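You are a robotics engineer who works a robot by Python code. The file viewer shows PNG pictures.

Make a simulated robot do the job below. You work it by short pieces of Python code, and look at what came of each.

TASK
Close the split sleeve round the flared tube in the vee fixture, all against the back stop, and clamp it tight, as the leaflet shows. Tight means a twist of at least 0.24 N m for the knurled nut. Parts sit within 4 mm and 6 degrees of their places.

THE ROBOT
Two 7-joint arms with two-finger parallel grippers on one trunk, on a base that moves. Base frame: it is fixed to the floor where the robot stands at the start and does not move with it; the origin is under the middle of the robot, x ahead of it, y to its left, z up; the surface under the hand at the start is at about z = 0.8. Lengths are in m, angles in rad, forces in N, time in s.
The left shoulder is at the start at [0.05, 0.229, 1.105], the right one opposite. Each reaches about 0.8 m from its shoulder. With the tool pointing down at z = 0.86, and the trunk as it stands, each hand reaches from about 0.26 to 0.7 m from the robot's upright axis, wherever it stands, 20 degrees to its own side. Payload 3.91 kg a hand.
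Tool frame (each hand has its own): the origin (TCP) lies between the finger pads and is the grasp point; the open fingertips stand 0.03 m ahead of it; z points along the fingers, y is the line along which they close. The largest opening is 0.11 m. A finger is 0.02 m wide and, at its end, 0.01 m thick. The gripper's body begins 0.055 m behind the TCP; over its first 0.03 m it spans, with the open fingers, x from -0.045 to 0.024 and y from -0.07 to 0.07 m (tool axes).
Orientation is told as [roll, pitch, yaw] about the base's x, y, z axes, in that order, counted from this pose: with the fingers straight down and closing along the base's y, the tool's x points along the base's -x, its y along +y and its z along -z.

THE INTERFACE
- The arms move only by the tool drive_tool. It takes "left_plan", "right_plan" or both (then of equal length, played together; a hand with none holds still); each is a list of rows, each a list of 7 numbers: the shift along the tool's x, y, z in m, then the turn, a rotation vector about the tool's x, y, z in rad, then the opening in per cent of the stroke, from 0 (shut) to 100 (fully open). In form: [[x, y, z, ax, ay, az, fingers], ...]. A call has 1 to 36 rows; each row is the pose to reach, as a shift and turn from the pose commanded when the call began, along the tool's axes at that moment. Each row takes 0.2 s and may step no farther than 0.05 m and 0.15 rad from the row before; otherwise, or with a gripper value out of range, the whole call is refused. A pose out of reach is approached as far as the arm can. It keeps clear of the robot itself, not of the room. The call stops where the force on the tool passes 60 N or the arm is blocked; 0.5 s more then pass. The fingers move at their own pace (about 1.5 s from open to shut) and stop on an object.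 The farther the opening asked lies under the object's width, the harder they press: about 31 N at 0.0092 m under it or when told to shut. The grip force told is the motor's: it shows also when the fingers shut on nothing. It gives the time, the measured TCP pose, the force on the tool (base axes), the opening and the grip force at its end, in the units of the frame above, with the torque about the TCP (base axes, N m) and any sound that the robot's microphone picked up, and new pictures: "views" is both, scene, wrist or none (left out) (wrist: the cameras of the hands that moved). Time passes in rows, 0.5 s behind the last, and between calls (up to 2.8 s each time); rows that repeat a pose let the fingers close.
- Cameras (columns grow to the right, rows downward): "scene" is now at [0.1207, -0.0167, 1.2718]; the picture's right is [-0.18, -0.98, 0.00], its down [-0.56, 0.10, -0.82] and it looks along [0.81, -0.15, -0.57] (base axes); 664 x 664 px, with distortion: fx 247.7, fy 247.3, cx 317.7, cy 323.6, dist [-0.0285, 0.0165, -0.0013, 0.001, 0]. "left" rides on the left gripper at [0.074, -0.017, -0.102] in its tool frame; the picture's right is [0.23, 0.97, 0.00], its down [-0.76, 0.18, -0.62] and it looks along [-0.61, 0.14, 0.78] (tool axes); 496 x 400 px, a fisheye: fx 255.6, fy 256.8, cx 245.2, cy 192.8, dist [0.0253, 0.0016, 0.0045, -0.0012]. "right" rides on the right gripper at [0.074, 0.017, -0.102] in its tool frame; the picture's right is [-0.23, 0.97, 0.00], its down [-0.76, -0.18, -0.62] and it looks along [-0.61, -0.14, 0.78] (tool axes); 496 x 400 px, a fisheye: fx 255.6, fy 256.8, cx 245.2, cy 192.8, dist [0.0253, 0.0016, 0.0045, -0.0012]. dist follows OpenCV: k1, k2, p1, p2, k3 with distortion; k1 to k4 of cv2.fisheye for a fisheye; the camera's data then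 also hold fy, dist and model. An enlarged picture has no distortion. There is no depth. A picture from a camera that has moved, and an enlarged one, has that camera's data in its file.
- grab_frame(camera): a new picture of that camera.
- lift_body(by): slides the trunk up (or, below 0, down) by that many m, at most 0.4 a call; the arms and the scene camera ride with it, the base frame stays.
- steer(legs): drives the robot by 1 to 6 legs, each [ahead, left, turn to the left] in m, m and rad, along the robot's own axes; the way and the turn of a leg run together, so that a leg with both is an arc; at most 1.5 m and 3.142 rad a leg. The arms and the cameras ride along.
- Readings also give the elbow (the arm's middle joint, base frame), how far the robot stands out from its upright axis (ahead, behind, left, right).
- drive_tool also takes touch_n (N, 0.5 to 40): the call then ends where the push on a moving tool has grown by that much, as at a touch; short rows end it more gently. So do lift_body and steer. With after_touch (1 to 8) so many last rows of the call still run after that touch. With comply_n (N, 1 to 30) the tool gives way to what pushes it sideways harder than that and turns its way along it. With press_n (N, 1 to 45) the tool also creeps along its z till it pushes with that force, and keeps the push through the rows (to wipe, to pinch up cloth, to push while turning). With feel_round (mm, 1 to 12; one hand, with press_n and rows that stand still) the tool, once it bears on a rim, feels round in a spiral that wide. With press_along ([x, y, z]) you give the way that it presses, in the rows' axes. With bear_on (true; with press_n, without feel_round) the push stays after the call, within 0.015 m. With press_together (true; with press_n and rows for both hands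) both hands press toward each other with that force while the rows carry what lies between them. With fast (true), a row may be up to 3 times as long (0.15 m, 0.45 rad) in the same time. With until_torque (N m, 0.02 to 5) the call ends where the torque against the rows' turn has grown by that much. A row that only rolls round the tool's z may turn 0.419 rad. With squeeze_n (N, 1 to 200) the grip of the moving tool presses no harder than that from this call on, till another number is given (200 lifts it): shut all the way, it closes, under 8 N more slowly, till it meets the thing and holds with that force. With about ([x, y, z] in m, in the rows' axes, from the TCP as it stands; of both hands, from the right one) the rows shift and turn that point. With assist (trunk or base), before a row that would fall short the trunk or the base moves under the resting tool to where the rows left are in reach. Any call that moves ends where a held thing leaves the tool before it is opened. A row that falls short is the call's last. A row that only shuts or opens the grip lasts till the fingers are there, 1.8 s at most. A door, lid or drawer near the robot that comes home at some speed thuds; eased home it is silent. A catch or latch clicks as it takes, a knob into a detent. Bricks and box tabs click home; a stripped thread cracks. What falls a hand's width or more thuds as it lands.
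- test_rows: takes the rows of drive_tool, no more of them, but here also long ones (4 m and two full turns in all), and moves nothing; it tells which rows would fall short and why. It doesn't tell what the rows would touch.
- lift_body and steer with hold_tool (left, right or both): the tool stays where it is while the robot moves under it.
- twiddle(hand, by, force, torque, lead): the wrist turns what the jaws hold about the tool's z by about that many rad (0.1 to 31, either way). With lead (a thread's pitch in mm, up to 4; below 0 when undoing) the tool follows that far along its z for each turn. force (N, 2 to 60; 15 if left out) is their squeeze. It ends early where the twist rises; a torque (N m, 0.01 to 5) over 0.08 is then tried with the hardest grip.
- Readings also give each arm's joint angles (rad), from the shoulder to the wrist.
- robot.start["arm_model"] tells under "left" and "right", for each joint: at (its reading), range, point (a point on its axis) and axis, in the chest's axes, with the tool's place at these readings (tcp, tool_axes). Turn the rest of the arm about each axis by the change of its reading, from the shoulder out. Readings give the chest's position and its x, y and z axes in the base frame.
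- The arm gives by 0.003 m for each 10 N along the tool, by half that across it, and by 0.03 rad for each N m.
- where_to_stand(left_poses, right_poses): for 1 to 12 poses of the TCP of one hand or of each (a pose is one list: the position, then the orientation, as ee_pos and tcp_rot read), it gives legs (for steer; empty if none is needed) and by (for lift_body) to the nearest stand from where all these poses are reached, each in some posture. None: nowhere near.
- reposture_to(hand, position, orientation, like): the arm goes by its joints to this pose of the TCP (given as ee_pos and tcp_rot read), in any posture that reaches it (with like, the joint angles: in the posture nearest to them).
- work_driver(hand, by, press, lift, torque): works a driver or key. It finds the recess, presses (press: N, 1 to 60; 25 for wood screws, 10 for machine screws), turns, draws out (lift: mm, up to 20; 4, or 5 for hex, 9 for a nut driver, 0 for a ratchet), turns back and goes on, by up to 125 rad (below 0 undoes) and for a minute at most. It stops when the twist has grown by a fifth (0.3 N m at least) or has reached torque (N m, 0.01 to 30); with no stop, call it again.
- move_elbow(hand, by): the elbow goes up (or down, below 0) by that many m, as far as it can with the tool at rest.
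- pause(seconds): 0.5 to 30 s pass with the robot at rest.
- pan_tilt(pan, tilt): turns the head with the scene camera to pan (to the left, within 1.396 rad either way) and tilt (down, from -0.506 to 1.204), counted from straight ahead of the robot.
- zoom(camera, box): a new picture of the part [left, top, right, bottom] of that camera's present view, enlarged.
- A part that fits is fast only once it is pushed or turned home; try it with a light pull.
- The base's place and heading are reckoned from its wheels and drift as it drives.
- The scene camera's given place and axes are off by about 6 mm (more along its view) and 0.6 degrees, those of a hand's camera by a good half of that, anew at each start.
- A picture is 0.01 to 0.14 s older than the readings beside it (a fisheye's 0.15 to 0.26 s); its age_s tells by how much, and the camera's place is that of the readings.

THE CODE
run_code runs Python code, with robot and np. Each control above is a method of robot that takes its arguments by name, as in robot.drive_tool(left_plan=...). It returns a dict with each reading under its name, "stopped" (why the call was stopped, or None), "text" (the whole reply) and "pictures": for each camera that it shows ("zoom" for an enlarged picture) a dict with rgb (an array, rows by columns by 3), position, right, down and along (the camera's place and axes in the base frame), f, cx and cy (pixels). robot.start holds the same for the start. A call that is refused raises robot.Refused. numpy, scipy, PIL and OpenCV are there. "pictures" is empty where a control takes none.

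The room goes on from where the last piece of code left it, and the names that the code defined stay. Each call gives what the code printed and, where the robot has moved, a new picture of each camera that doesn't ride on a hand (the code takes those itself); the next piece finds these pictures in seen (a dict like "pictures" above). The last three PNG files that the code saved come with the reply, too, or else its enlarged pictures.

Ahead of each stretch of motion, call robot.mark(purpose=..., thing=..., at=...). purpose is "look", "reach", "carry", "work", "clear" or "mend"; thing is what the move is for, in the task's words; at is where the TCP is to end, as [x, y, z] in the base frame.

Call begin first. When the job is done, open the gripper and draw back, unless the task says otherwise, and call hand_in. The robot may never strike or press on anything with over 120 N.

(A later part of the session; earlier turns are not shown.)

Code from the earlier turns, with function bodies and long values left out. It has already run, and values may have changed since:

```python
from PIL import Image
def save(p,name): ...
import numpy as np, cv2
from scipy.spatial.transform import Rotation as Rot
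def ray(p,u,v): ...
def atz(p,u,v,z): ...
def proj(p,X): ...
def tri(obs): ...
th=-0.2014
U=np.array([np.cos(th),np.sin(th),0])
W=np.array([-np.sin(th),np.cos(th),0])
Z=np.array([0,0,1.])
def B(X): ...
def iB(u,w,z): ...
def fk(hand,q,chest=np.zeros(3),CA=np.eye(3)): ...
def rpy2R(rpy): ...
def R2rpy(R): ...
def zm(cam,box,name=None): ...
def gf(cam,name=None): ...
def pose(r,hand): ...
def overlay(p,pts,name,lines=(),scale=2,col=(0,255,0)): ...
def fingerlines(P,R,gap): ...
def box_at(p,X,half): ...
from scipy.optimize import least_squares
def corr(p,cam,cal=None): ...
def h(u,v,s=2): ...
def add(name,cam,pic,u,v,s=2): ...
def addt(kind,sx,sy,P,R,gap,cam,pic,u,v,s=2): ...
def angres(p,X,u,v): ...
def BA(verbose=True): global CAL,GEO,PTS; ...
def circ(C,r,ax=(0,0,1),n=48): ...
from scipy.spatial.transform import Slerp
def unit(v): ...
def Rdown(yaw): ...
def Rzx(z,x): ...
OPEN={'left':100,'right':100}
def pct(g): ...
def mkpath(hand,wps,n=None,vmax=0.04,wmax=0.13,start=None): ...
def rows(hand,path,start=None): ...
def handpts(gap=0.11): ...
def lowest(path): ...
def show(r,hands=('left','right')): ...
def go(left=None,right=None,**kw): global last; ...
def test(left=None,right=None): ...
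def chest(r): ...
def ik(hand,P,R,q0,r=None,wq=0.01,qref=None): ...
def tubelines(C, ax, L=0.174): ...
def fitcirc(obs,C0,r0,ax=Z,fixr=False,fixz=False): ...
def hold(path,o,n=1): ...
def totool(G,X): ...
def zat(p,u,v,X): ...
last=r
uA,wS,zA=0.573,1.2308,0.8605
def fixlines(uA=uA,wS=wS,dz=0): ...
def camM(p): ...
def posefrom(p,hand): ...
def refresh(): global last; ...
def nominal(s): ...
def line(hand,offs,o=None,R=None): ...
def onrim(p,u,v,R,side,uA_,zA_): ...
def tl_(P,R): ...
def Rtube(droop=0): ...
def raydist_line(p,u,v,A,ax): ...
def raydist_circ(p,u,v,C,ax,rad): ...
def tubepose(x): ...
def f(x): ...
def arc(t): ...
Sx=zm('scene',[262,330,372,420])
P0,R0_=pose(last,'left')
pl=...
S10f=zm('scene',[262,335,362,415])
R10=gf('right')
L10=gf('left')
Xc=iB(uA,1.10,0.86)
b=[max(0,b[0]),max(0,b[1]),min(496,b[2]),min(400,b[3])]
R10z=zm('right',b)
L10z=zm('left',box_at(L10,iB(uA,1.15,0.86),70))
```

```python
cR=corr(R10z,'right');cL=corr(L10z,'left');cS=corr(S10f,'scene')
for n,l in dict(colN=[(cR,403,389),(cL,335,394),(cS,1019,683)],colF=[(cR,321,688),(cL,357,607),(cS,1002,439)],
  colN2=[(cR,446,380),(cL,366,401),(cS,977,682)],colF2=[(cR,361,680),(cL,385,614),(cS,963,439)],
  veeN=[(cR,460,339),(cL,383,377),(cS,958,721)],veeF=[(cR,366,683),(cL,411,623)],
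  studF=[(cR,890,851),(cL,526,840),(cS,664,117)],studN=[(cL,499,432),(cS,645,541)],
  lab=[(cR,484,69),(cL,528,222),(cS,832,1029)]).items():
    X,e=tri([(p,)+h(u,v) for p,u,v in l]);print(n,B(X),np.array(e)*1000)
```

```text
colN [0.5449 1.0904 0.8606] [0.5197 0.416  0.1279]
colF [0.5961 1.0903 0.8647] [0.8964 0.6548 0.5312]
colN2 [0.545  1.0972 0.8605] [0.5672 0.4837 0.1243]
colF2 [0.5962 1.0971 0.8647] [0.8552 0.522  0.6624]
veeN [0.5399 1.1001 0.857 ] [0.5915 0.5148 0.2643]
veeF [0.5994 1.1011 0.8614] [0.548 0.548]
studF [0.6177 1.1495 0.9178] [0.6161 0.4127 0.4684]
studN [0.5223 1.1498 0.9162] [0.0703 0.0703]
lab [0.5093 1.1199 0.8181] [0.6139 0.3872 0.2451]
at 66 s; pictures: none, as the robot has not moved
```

```python
robot.mark(purpose='reach',thing='upper sleeve half and clamp strap',at=iB(0.597,-0.137,0.84).tolist())
r=robot.steer(legs=[[0.01,-1.13,-0.013]]); last=r; show(r); print(r['robot x, y, heading'],B(np.r_[r['robot x, y, heading'][:2],0]))
S11=gf('scene');L11=gf('left');R11=gf('right')
S11a=zm('scene',[180,300,310,400]);overlay(S11a,[],'a.png')
S11b=zm('scene',[335,320,425,410]);overlay(S11b,[],'b.png')
Image.fromarray(np.hstack([L11['rgb'],R11['rgb']]).astype(np.uint8)).save('c.png')
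```

```text
stopped: None clock 76.1
left B [0.5123 0.1274 1.0765] rpy [-0.005   0.002  -0.0236] F [-0.9, 0.3, -0.3] T [0.0, -0.02, -0.04] gap 0.0493 grip 0.0 q [1.878, 0.644, -1.443, 1.772, -1.255, 1.813, -1.97]
right B [ 0.4903 -0.3453  1.0987] rpy [ 0.003  -0.006  -0.0206] F [0.0, -1.5, -0.8] T [0.03, 0.06, 0.05] gap 0.064 grip 0.0 q [2.248, 1.124, -1.827, 1.784, -1.211, 1.852, -2.457]
[]
[0.0811, -0.0239, -0.211] [ 0.0842 -0.0072  0.    ]
at 76 s; pictures: scene, a.png, b.png, c.png
```

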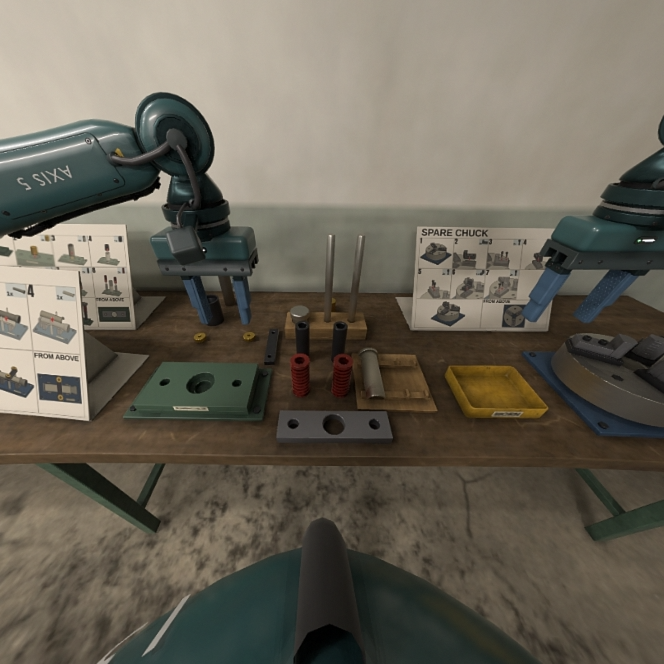

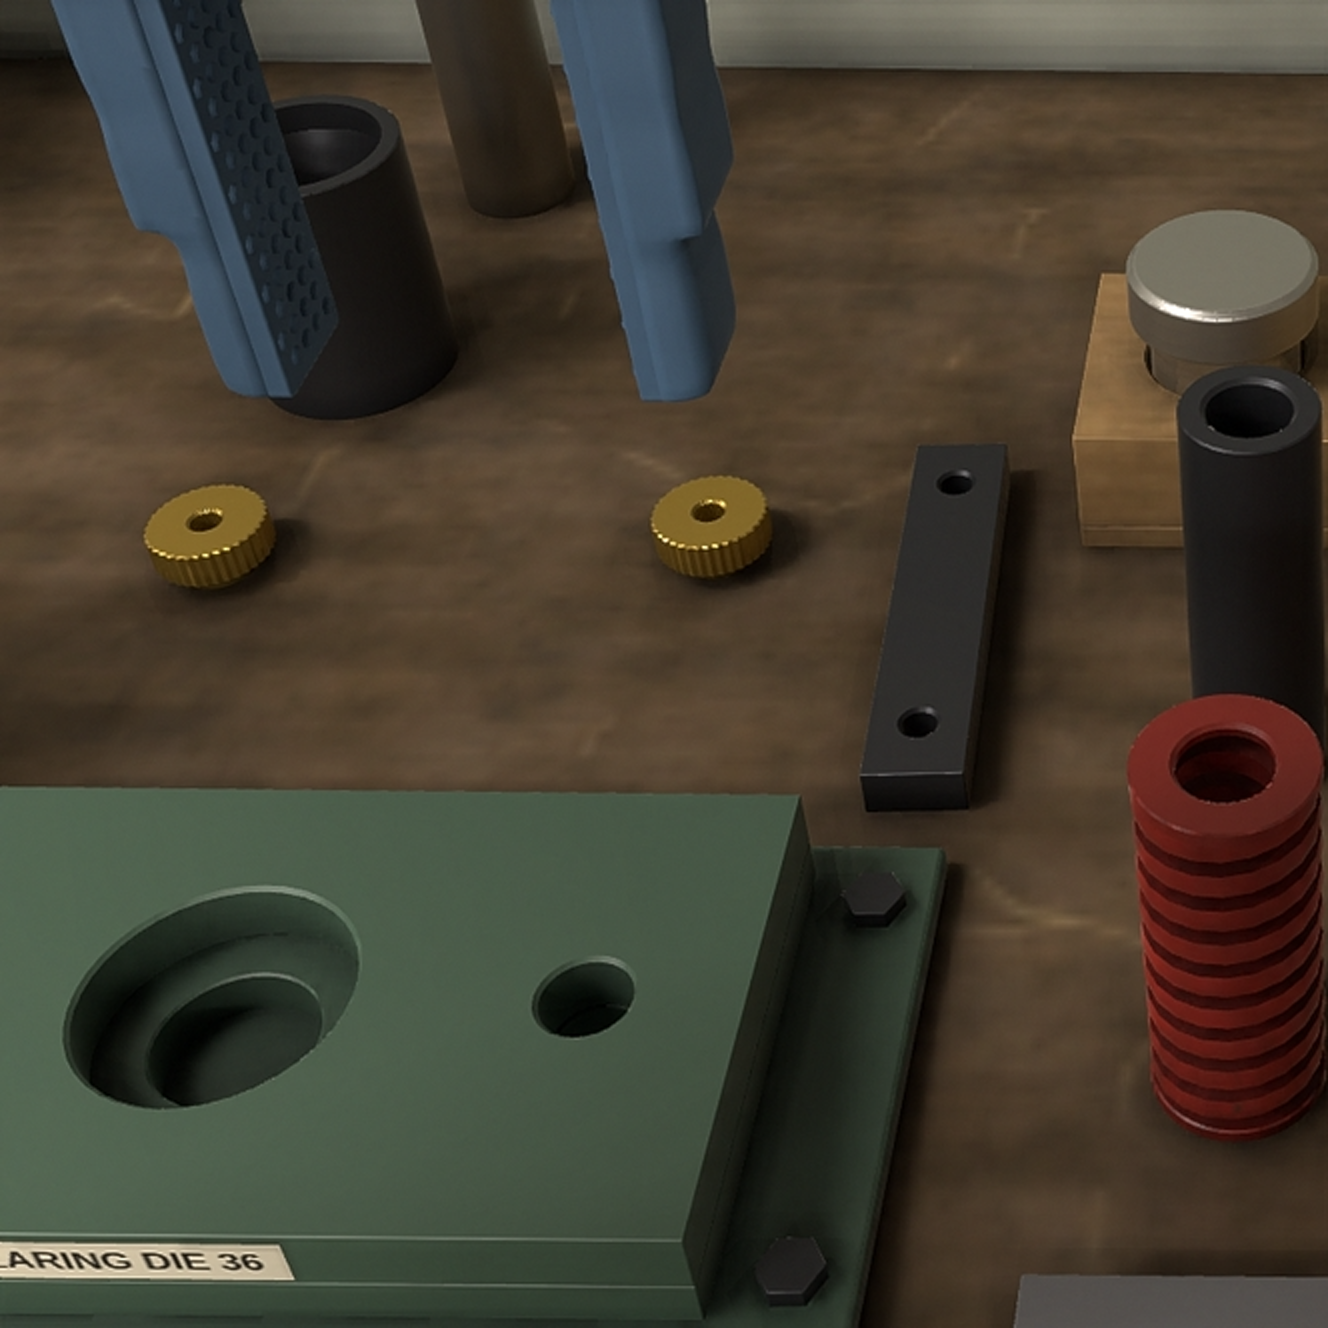

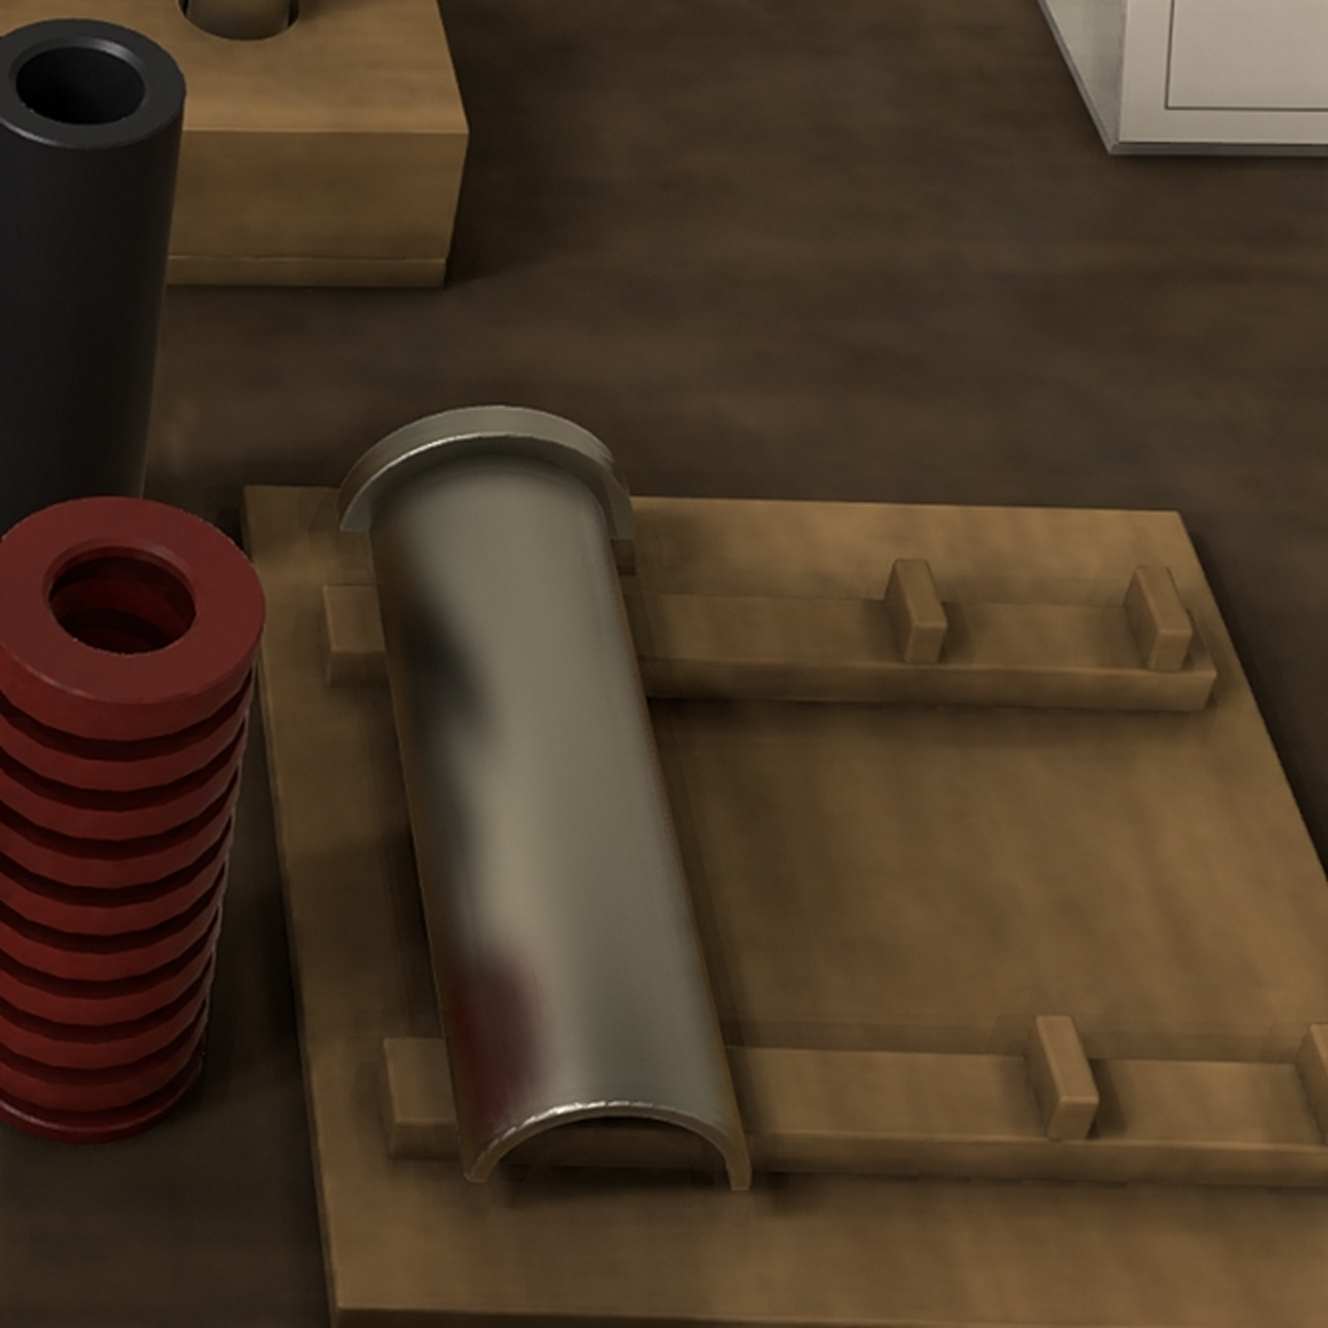

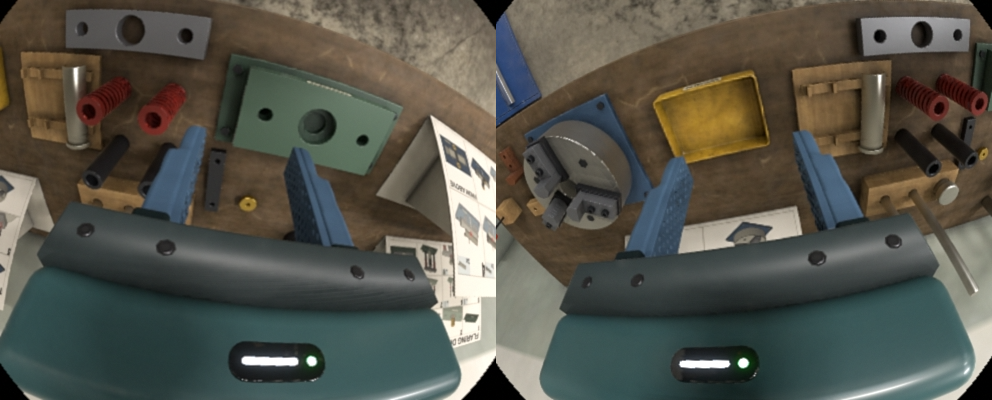

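```python
a=corr(S11a,'scene');b=corr(S11b,'scene')
sN=atz(a,*h(917,722),0.8152);sF=atz(a,*h(955,482),0.8152);print('strap',B(sN),B(sF),np.linalg.norm(sN-sF))
e1=atz(a,*h(865,811),0.8005);e2=atz(a,*h(968,809),0.8005);print(B(e1),B(e2),B(zat(a,*h(861,774),e1)),B(zat(a,*h(965,773),e2)))
print('nuts',B(atz(a,*h(709,511),0.819)),B(atz(a,*h(205,520),0.819)))
print('sprL',B(atz(a,*h(1224,764),0.8995)),'sprR',B(atz(b,*h(122,594),0.8995)))
for z in(0.91,0.92):print('bushL',B(atz(a,*h(1249,408),z)),'bushR',B(atz(b,*h(79,85),z)))
for z in (0.817,0.819):
    q=[atz(b,*h(u,v),z) for u,v in[(465,1181),(750,1190),(340,531),(634,541)]];print([B(x) for x in q],np.linalg.norm(q[0]-q[1]),np.linalg.norm(q[2]-q[3]))
R11z=zm('right',[330,55,420,165]);overlay(R11z,[],'a.png')
```

```text
strap [0.6687 0.1116 0.8152] [0.7655 0.1148 0.8152] 0.0967872423225137
[0.6518 0.1238 0.8005] [0.6525 0.0979 0.8005] [0.6519 0.1233 0.8136] [0.6526 0.0975 0.8134]
nuts [0.7477 0.1805 0.819 ] [0.7432 0.3184 0.819 ]
sprL [0.5716 0.0261 0.8995] sprR [ 0.5712 -0.0641  0.8995]
bushL [0.6774 0.0249 0.91  ] bushR [ 0.6752 -0.0659  0.91  ]
bushL [0.6644 0.0241 0.92  ] bushR [ 0.6623 -0.0642  0.92  ]
[array([ 0.5326, -0.1172,  0.817 ]), array([ 0.531 , -0.1589,  0.817 ]), array([ 0.6671, -0.1177,  0.817 ]), array([ 0.6648, -0.1694,  0.817 ])] 0.041718983037301115 0.05167041543990163
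[array([ 0.5312, -0.1167,  0.819 ]), array([ 0.5296, -0.1582,  0.819 ]), array([ 0.6651, -0.1172,  0.819 ]), array([ 0.6628, -0.1686,  0.819 ])] 0.0415344833004729 0.05144190608141737
at 76 s; pictures: a.png
```

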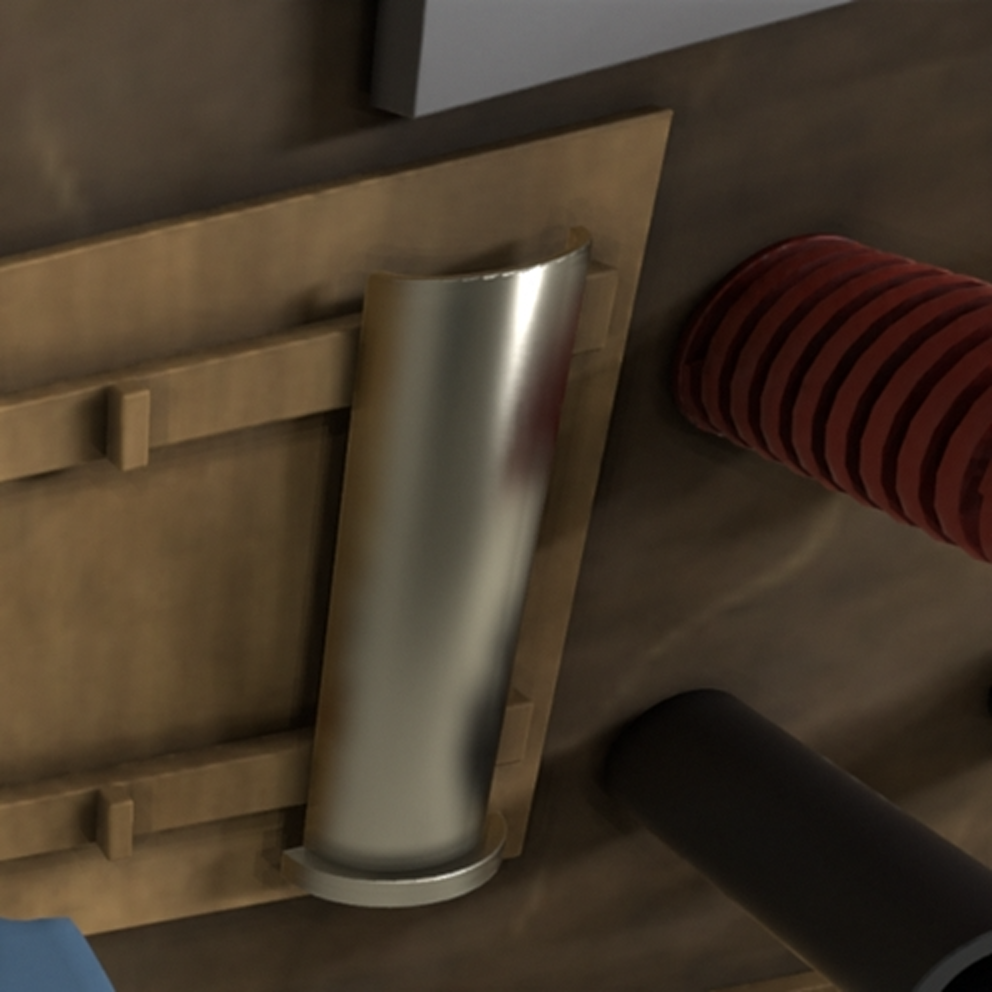

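```python
uAe=iB(0.531,-0.1377,0.818);uBe=iB(0.665,-0.143,0.818);ud=unit(uBe-uAe);yaw_u=np.arctan2(ud[1],ud[0])-th
Pu=uAe+0.095*ud;Pu[2]=0.8495
sN=atz(a,*h(917,722),0.814);sF=atz(a,*h(955,482),0.814);sd=unit(sF-sN);yaw_t=np.arctan2(sd[1],sd[0])-th
Pst=(sN+sF)/2;Pst[2]=0.8335
print(yaw_u,yaw_t,B(Pu),B(Pst))
pl=mkpath('left',[(Pst+0.125*Z-0.025*U,Rdown(yaw_t),43),(Pst+0.04*Z,Rdown(yaw_t),43)],n=12)
pr=mkpath('right',[(Pu+0.125*Z-0.02*U-0.025*W,Rdown(yaw_u),56),(Pu+0.045*Z,Rdown(yaw_u),56)],n=12)
test(pl,pr);print(lowest(pl));print(lowest(pr))
r=go(pl,pr)
L12=gf('left');R12=gf('right')
L12z=zm('left',[150,50,350,235]);R12z=zm('right',[150,10,350,235])
overlay(corr(L12z,'left'),[sN,sF],'a.png');overlay(corr(R12z,'right'),[],'b.png',[circ(uAe,0.021,ud),circ(uBe,0.026,ud)])
```

```text
-0.03953163323837028 0.03288976092313889 [ 0.6259 -0.1415  0.8495] [0.7184 0.1135 0.8335]
every row is in reach
[[0.534, 0.162, 1.044], [0.559, 0.159, 1.037], [0.591, 0.157, 1.025], [0.621, 0.154, 1.009], [0.646, 0.152, 0.992], [0.669, 0.15, 0.973], [0.687, 0.149, 0.952], [0.701, 0.148, 0.931], [0.714, 0.09, 0.906], [0.723, 0.09, 0.876], [0.728, 0.09, 0.853], [0.729, 0.09, 0.844]]
[[0.486, -0.378, 1.066], [0.5, -0.354, 1.06], [0.519, -0.323, 1.049], [0.536, -0.295, 1.034], [0.552, -0.27, 1.016], [0.566, -0.248, 0.997], [0.579, -0.229, 0.976], [0.59, -0.213, 0.954], [0.62, -0.19, 0.929], [0.628, -0.18, 0.899], [0.633, -0.175, 0.875], [0.635, -0.173, 0.864]]
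stopped: None clock 79.0
left B [0.7187 0.1148 0.8736] rpy [-0.001  -0.002   0.0344] F [-0.5, 0.5, 0.1] T [-0.01, -0.01, 0.02] gap 0.0474 grip 0.1 q [1.52, 0.143, -1.639, 0.653, -1.541, 1.484, -2.588]
right B [ 0.6245 -0.1394  0.8939] rpy [-0.001   0.003  -0.0386] F [-0.2, -0.1, 0.1] T [-0.01, 0.02, 0.02] gap 0.0619 grip 0.0 q [1.74, 0.433, -1.911, 1.36, -1.358, 1.347, -2.239]
["left joints allow a turn about the tool's z of: [0.349, -5.585]", "right joints allow a turn about the tool's z of: [5.411, -0.698]"]
at 79 s; pictures: scene, a.png, b.png
```

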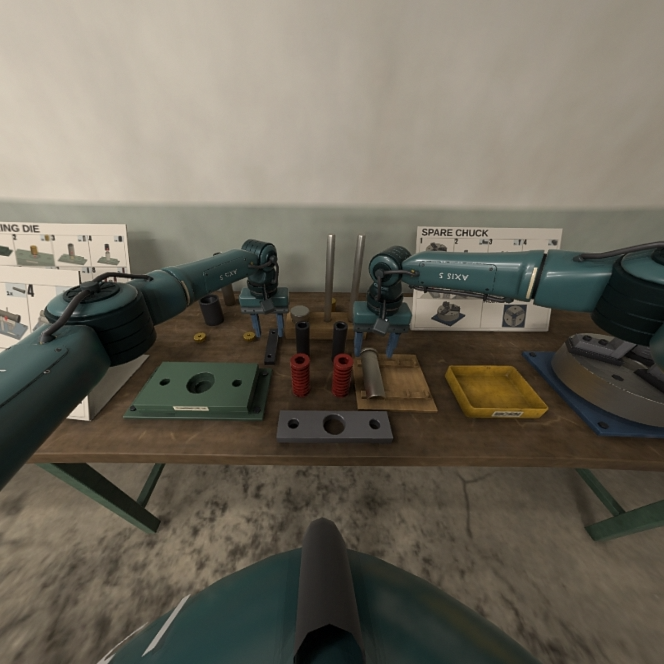

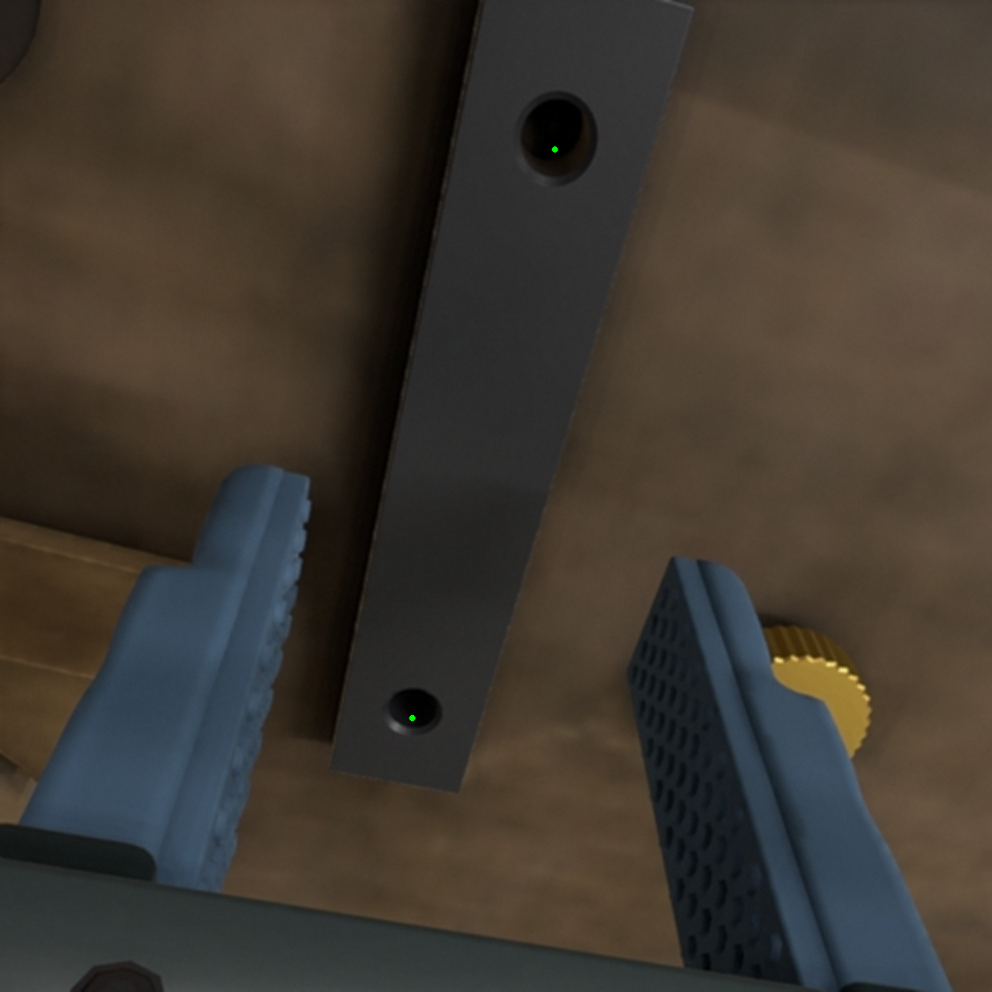

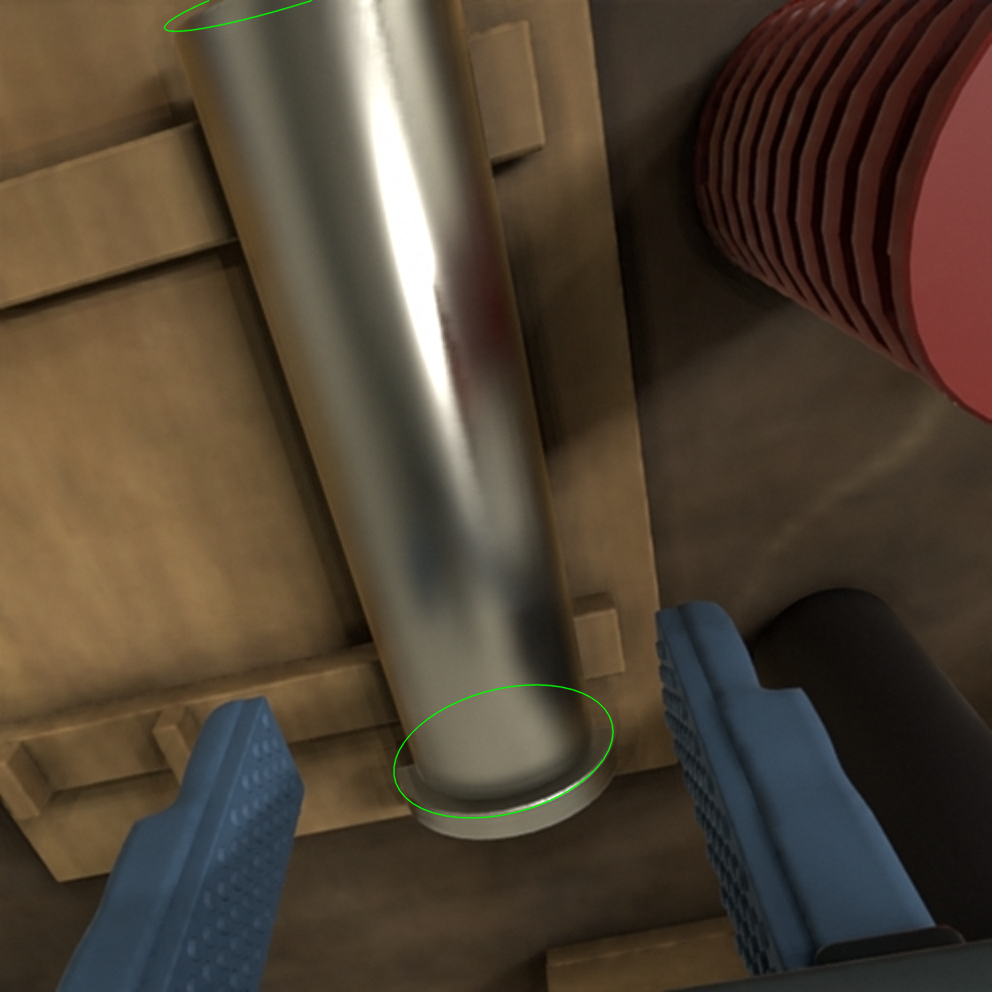

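```python
cL=corr(L12z,'left');cR=corr(R12z,'right')
TL=posefrom(L12z,'left');TR=posefrom(R12z,'right');print(B(TL[0]),R2rpy(TL[1])-[0,0,th],B(TR[0]),R2rpy(TR[1])-[0,0,th])
for z in(0.8125,0.814,0.8155):
    n_=atz(cL,*h(557,138),z);f_=atz(cL,*h(413,712),z);e1=atz(cL,*h(331,769),z);e2=atz(cL,*h(459,793),z)
    print(z,B(n_),B(f_),np.linalg.norm(n_-f_),np.linalg.norm(e1-e2),totool(TL,(n_+f_)/2), 'hole dia',np.linalg.norm(atz(cL,*h(516,133),z)-atz(cL,*h(598,143),z)),np.linalg.norm(atz(cL,*h(525,133),z)-atz(cL,*h(590,141),z)))
print(B(tri([(cL,)+h(557,138),(a,)+h(917,722)])[0]),B(tri([(cL,)+h(413,712),(a,)+h(955,482)])[0]))
# upper shell axis from silhouettes in the right camera and the scene camera
def f(x):
    A=iB(0.531,x[0],x[2]);Bb=iB(0.665,x[1],x[3]);ax=unit(Bb-A)
    r=[raydist_line(cR,u,v,A,ax)-x[4] for u,v in[(178,45),(240,243),(371,643),(409,755),(465,40),(492,170),(576,612),(590,715)]]
    r+=[raydist_line(b,u,v,A,ax)-x[4] for u,v in[(378,587),(445,1040),(647,695),(724,1046)]]
    return np.r_[r,(x[4]-0.0209)*3,(x[2]-x[3])*1]
s=least_squares(f,[-0.1377,-0.143,0.818,0.818,0.021],x_scale=0.001);print(s.x,s.fun*1000)
print('collar corner',B(tri([(cR,)+h(395,769),(b,)+h(634,541)])[0]))
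# finger tips seen by own camera
for p,T,g,l in((cL,TL,0.0474,[(1,-1,309,476),(1,1,672,556),(-1,1,627,674)]),(cR,TR,0.0619,[(1,-1,266,697),(-1,-1,304,791),(1,1,656,613)])):
    for sx,sy,u,v in l:
        o,d=ray(p,*h(u,v));o=totool(T,o);d=T[1].T@d;print(sx,sy,g/2,o+d*(0.03-o[2])/d[2])
```

```text
[0.7181 0.115  0.8757] [-0.0003 -0.0039  0.0345] [ 0.6247 -0.1408  0.8946] [ 0.0001  0.0018 -0.0395]
0.8125 [0.6689 0.112  0.8125] [0.7667 0.1152 0.8125] 0.09789822677006124 0.025885477673122853 [ 0.0006 -0.0014  0.0632] hole dia 0.011018607048217536 0.008731264109605359
0.814 [0.6686 0.1118 0.814 ] [0.7656 0.115  0.814 ] 0.09700128245086453 0.025648314724266468 [ 0.0013 -0.0016  0.0617] hole dia 0.010917654484280169 0.008651268199557772
0.8155 [0.6684 0.1117 0.8155] [0.7645 0.1148 0.8155] 0.09610433813166772 0.02541115177541007 [ 0.0019 -0.0017  0.0602] hole dia 0.010816701920342802 0.008571272289510176
[0.6684 0.1116 0.8155] [0.7637 0.1146 0.8166]
[-0.1367 -0.1423  0.8222  0.8224  0.0207] [-0.7248 -0.2145  0.171   0.0459 -0.7001 -0.1587  0.9078  0.0616 -0.6109 -0.569  -0.0848 -0.2682 -0.7149 -0.151 ]
collar corner [ 0.6664 -0.1698  0.8154]
1 -1 0.0237 [ 0.0102 -0.0251  0.03  ]
1 1 0.0237 [0.01   0.0241 0.03  ]
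-1 1 0.0237 [-0.0097  0.0243  0.03  ]
1 -1 0.03095 [ 0.0089 -0.0312  0.03  ]
-1 -1 0.03095 [-0.0109 -0.0317  0.03  ]
1 1 0.03095 [0.0091 0.0333 0.03  ]
at 79 s; pictures: none, as the robot has not moved
```

```python
PL_,RL_=pose(last,'left');PR_,RR_=pose(last,'right')
pl=mkpath('left',[(PL_+RL_@np.array([0.0012,-0.0011,0])-0.0412*Z,RL_,38)],n=5)
pr=mkpath('right',[(PR_-0.0012*W+0.001*U-0.0452*Z,RR_,50)],n=5)
pl=hold(hold(pl,38),0);pr=hold(hold(pr,50),0)
r=go(pl,pr)
GL2=pose(last,'left');GR2=pose(last,'right')
L13z=zm('left',[150,50,350,235]);R13z=zm('right',[150,10,350,235])
overlay(corr(L13z,'left'),[sN,sF],'a.png');overlay(corr(R13z,'right'),[],'b.png',[circ(uAe,0.021,ud),circ(uBe,0.026,ud)])
S13=zm('scene',[335,320,425,410]);overlay(S13,[],'c.png')
```

```text
stopped: None clock 81.0
left B [0.7147 0.1132 0.8329] rpy [-0.001  -0.002   0.0364] F [0.4, -0.3, 0.0] T [0.01, -0.01, 0.01] gap 0.0258 grip 31.0 q [1.452, 0.126, -1.655, 0.616, -1.559, 1.417, -2.601]
right B [ 0.6249 -0.1421  0.8496] rpy [-0.001   0.003  -0.0386] F [-0.2, -0.2, -0.2] T [0.03, -0.04, 0.02] gap 0.0411 grip 30.5 q [1.674, 0.415, -1.962, 1.328, -1.386, 1.26, -2.248]
['left_mean force: [-0.39, -0.01, -0.07]', 'right_mean force: [0.11, 0.1, -0.02]', "left joints allow a turn about the tool's z of: [0.349, -5.585]", "right joints allow a turn about the tool's z of: [5.411, -0.698]"]
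at 81 s; pictures: scene, a.png, b.png, c.png
```

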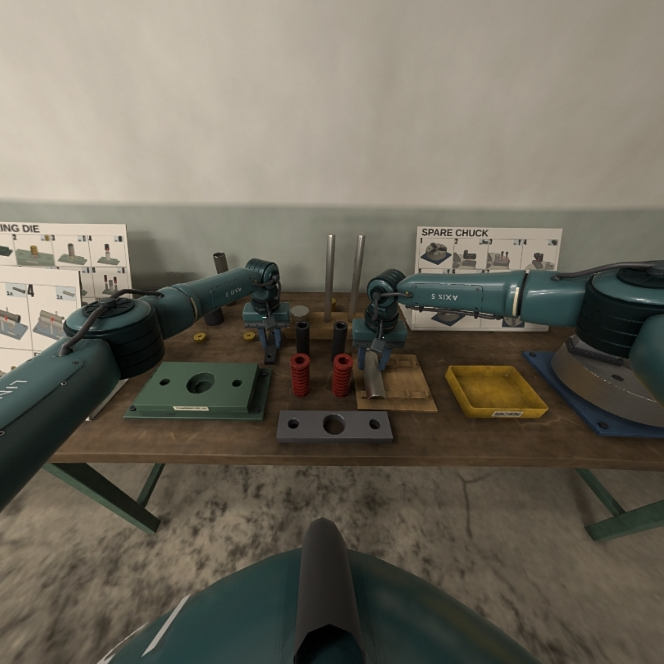

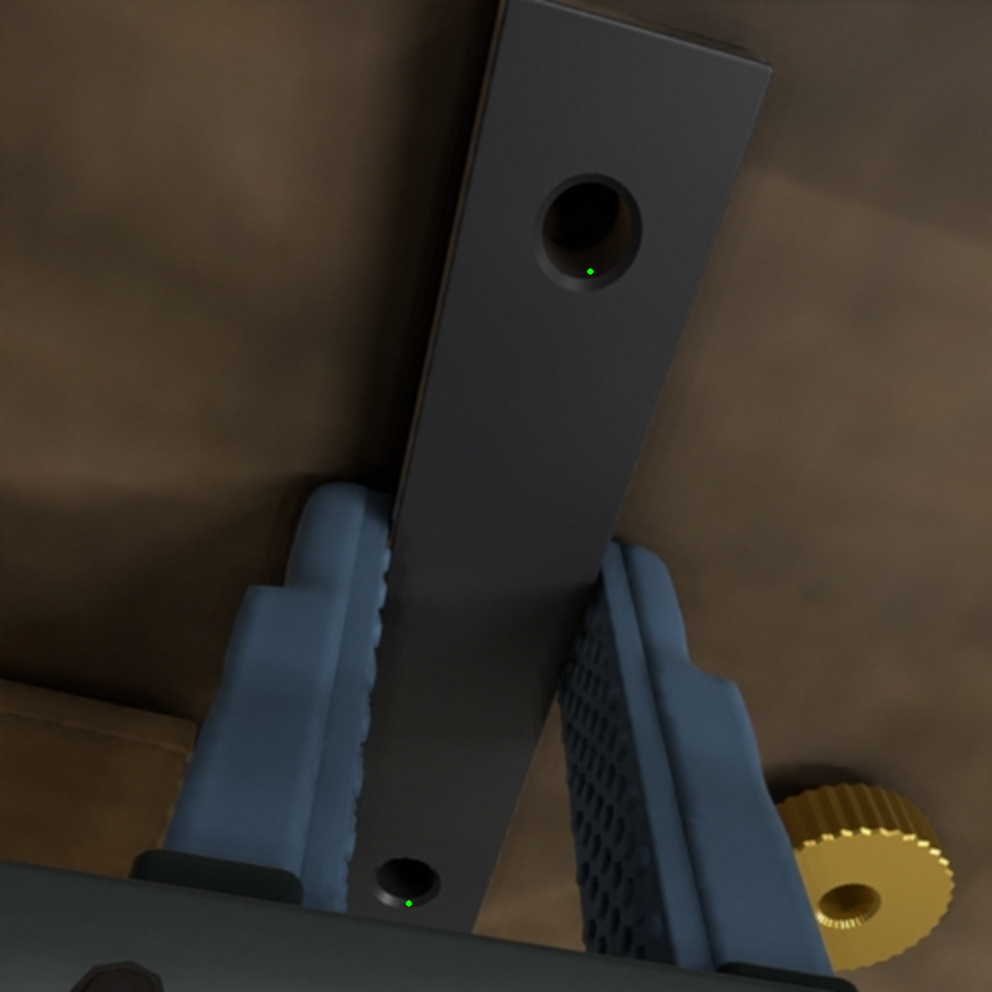

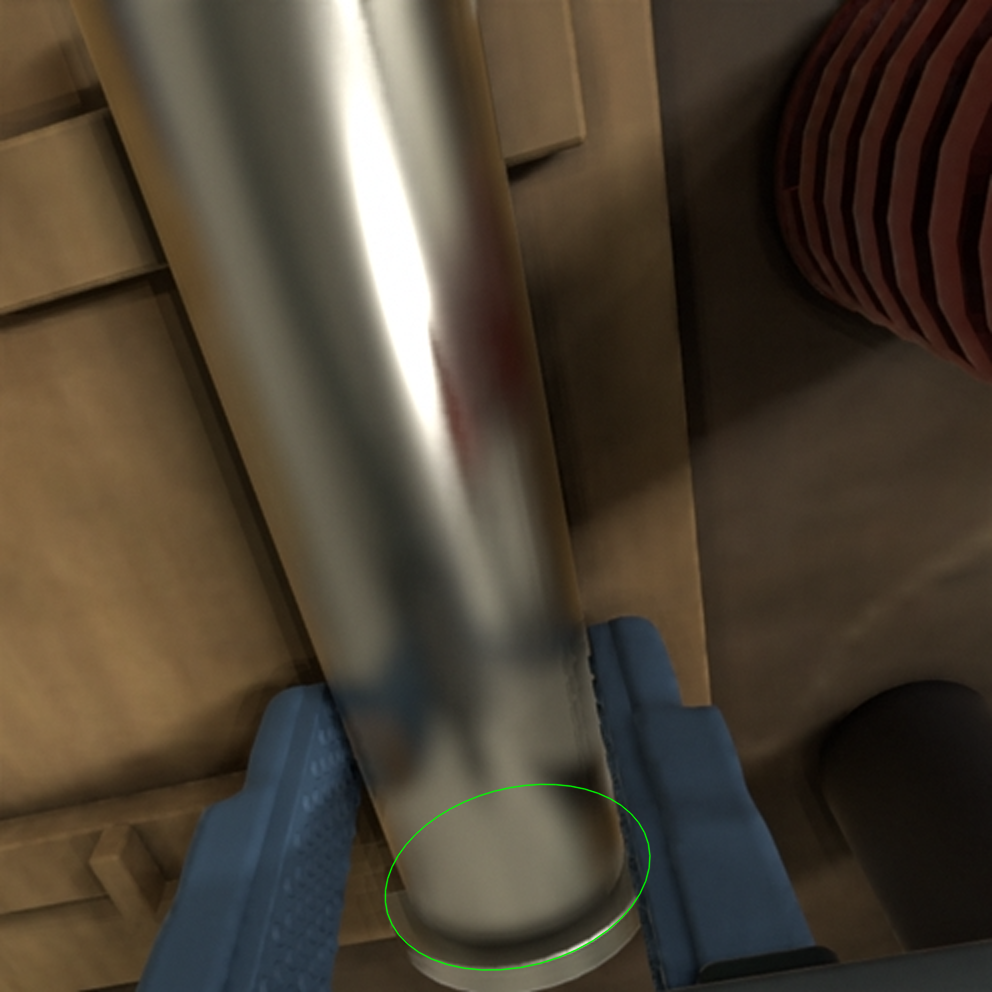

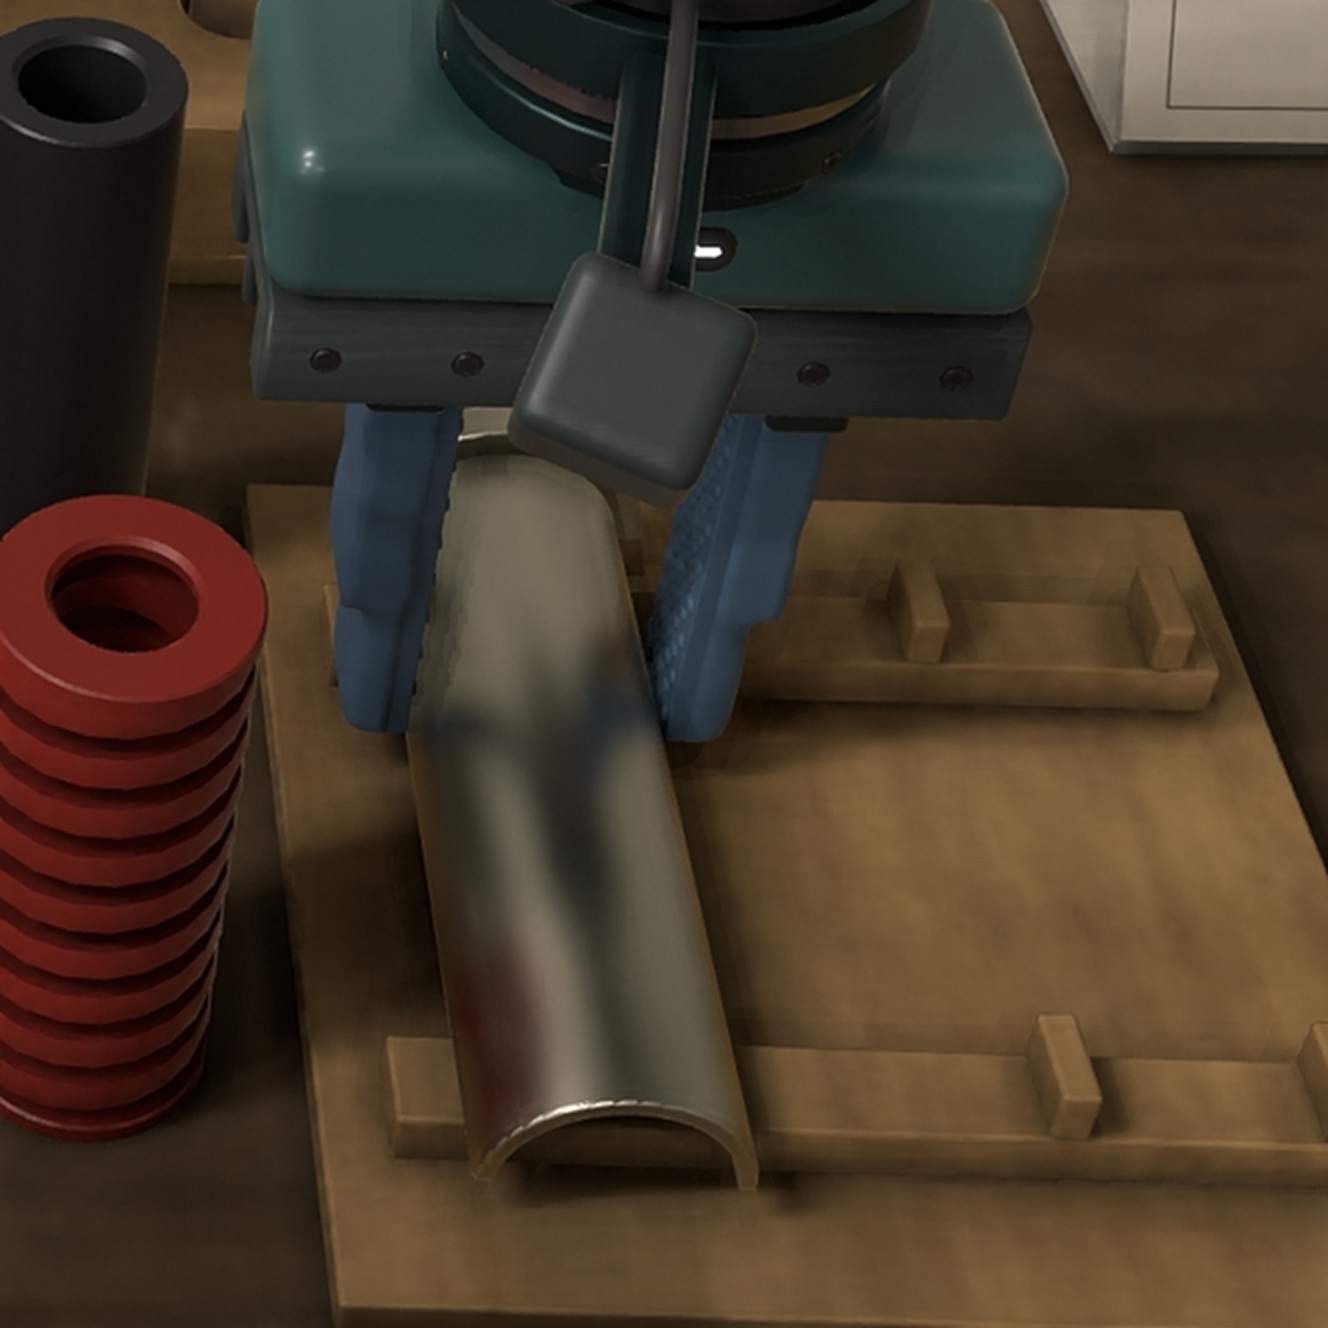

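```python
def intool(p,hand,u,v,z):
    T=posefrom(p,hand);o,d=ray(corr(p,hand),*h(u,v));o=totool(T,o);d=T[1].T@d;return o+d*(z-o[2])/d[2]
for z in (0.018,0.02,0.022):
    n_=intool(L13z,'left',588,232,z);f_=intool(L13z,'left',406,882,z);print(z,n_,f_,np.linalg.norm(n_-f_))
c=corr(S13,'scene');q=[atz(c,*h(u,v),0.818) for u,v in[(472,1180),(758,1189)]];upA_t=totool(GR2,(q[0]+q[1])/2);print('plain end in tool',upA_t)
PL_,RL_=GL2;PR_,RR_=GR2
pl=mkpath('left',[(PL_+0.06*Z,RL_,0),(PL_+0.14*Z-0.02*U+0.02*W,RL_,0),(iB(0.50,0.25,1.07),Rdown(0),0)],n=17)
pr=mkpath('right',[(PR_+0.06*Z,RR_,0),(PR_+0.12*Z-0.01*W,RR_,0),(iB(0.50,-0.19,1.06),Rdown(-np.pi/2),0)],n=18);pl=hold(pl,0)
test(pl,pr)
robot.mark(purpose='carry',thing='upper sleeve half and clamp strap',at=iB(0.573,1.136,0.892).tolist())
r=go(pl,pr); print(r['stands out'],B(r['left_elbow']),B(r['right_elbow']))
```

```text
0.018 [ 0.0486 -0.0005  0.018 ] [-0.0474 -0.0007  0.018 ] 0.09597855600206796
0.02 [ 0.0482 -0.0002  0.02  ] [-0.0494 -0.0004  0.02  ] 0.09759414951510881
0.022 [0.0478 0.0001 0.022 ] [-0.0514 -0.0001  0.022 ] 0.09920974302814965
plain end in tool [0.0938 0.     0.0319]
every row is in reach
stopped: None clock 85.0
left B [0.5031 0.2506 1.0712] rpy [ 0.001   0.005  -0.0016] F [-0.8, 0.8, -3.0] T [-0.01, -0.04, -0.01] gap 0.0258 grip 31.1 q [1.902, 0.984, -1.485, 1.857, -1.279, 1.862, -2.208]
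right B [ 0.5006 -0.1897  1.0601] rpy [ 0.001   0.001  -1.5726] F [-0.2, -0.9, -1.8] T [-0.03, 0.0, 0.0] gap 0.0411 grip 31.1 q [2.264, 0.742, -1.981, 1.862, -1.072, 1.518, -0.576]
["left joints allow a turn about the tool's z of: [0.698, -5.236]", "right joints allow a turn about the tool's z of: [3.84, -2.443]"]
[0.473, 0.295, 0.54, 0.494] [0.3164 0.4692 1.17  ] [ 0.3235 -0.4343  1.2544]
at 85 s; pictures: scene
```

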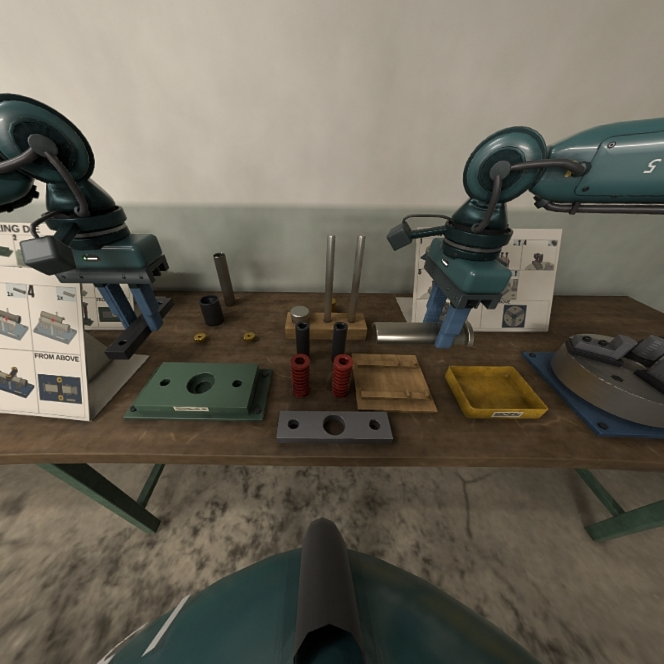

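```python
r=robot.steer(legs=[[0.0,1.145,0.0]]); last=r; show(r); print(r['robot x, y, heading'],B(np.r_[r['robot x, y, heading'][:2],0]))
S14=zm('scene',[255,325,375,420]);overlay(S14,[],'a.png')
S14u=zm('scene',[365,285,485,375]);overlay(S14u,[],'b.png')
```

```text
stopped: None clock 95.1
left B [0.5129 1.3807 1.0717] rpy [-0.001   0.003  -0.0136] F [-0.5, 0.5, -3.8] T [-0.03, 0.05, -0.02] gap 0.0258 grip 31.0 q [1.902, 0.986, -1.485, 1.861, -1.279, 1.862, -2.206]
right B [0.5074 0.9413 1.0596] rpy [-0.002   0.002  -1.5846] F [-0.2, 0.1, -2.0] T [-0.05, 0.01, 0.02] gap 0.0411 grip 31.3 q [2.262, 0.742, -1.981, 1.861, -1.072, 1.518, -0.578]
[]
[0.316, 1.0916, -0.231] [0.0912 1.1327 0.    ]
at 95 s; pictures: scene, a.png, b.png
```

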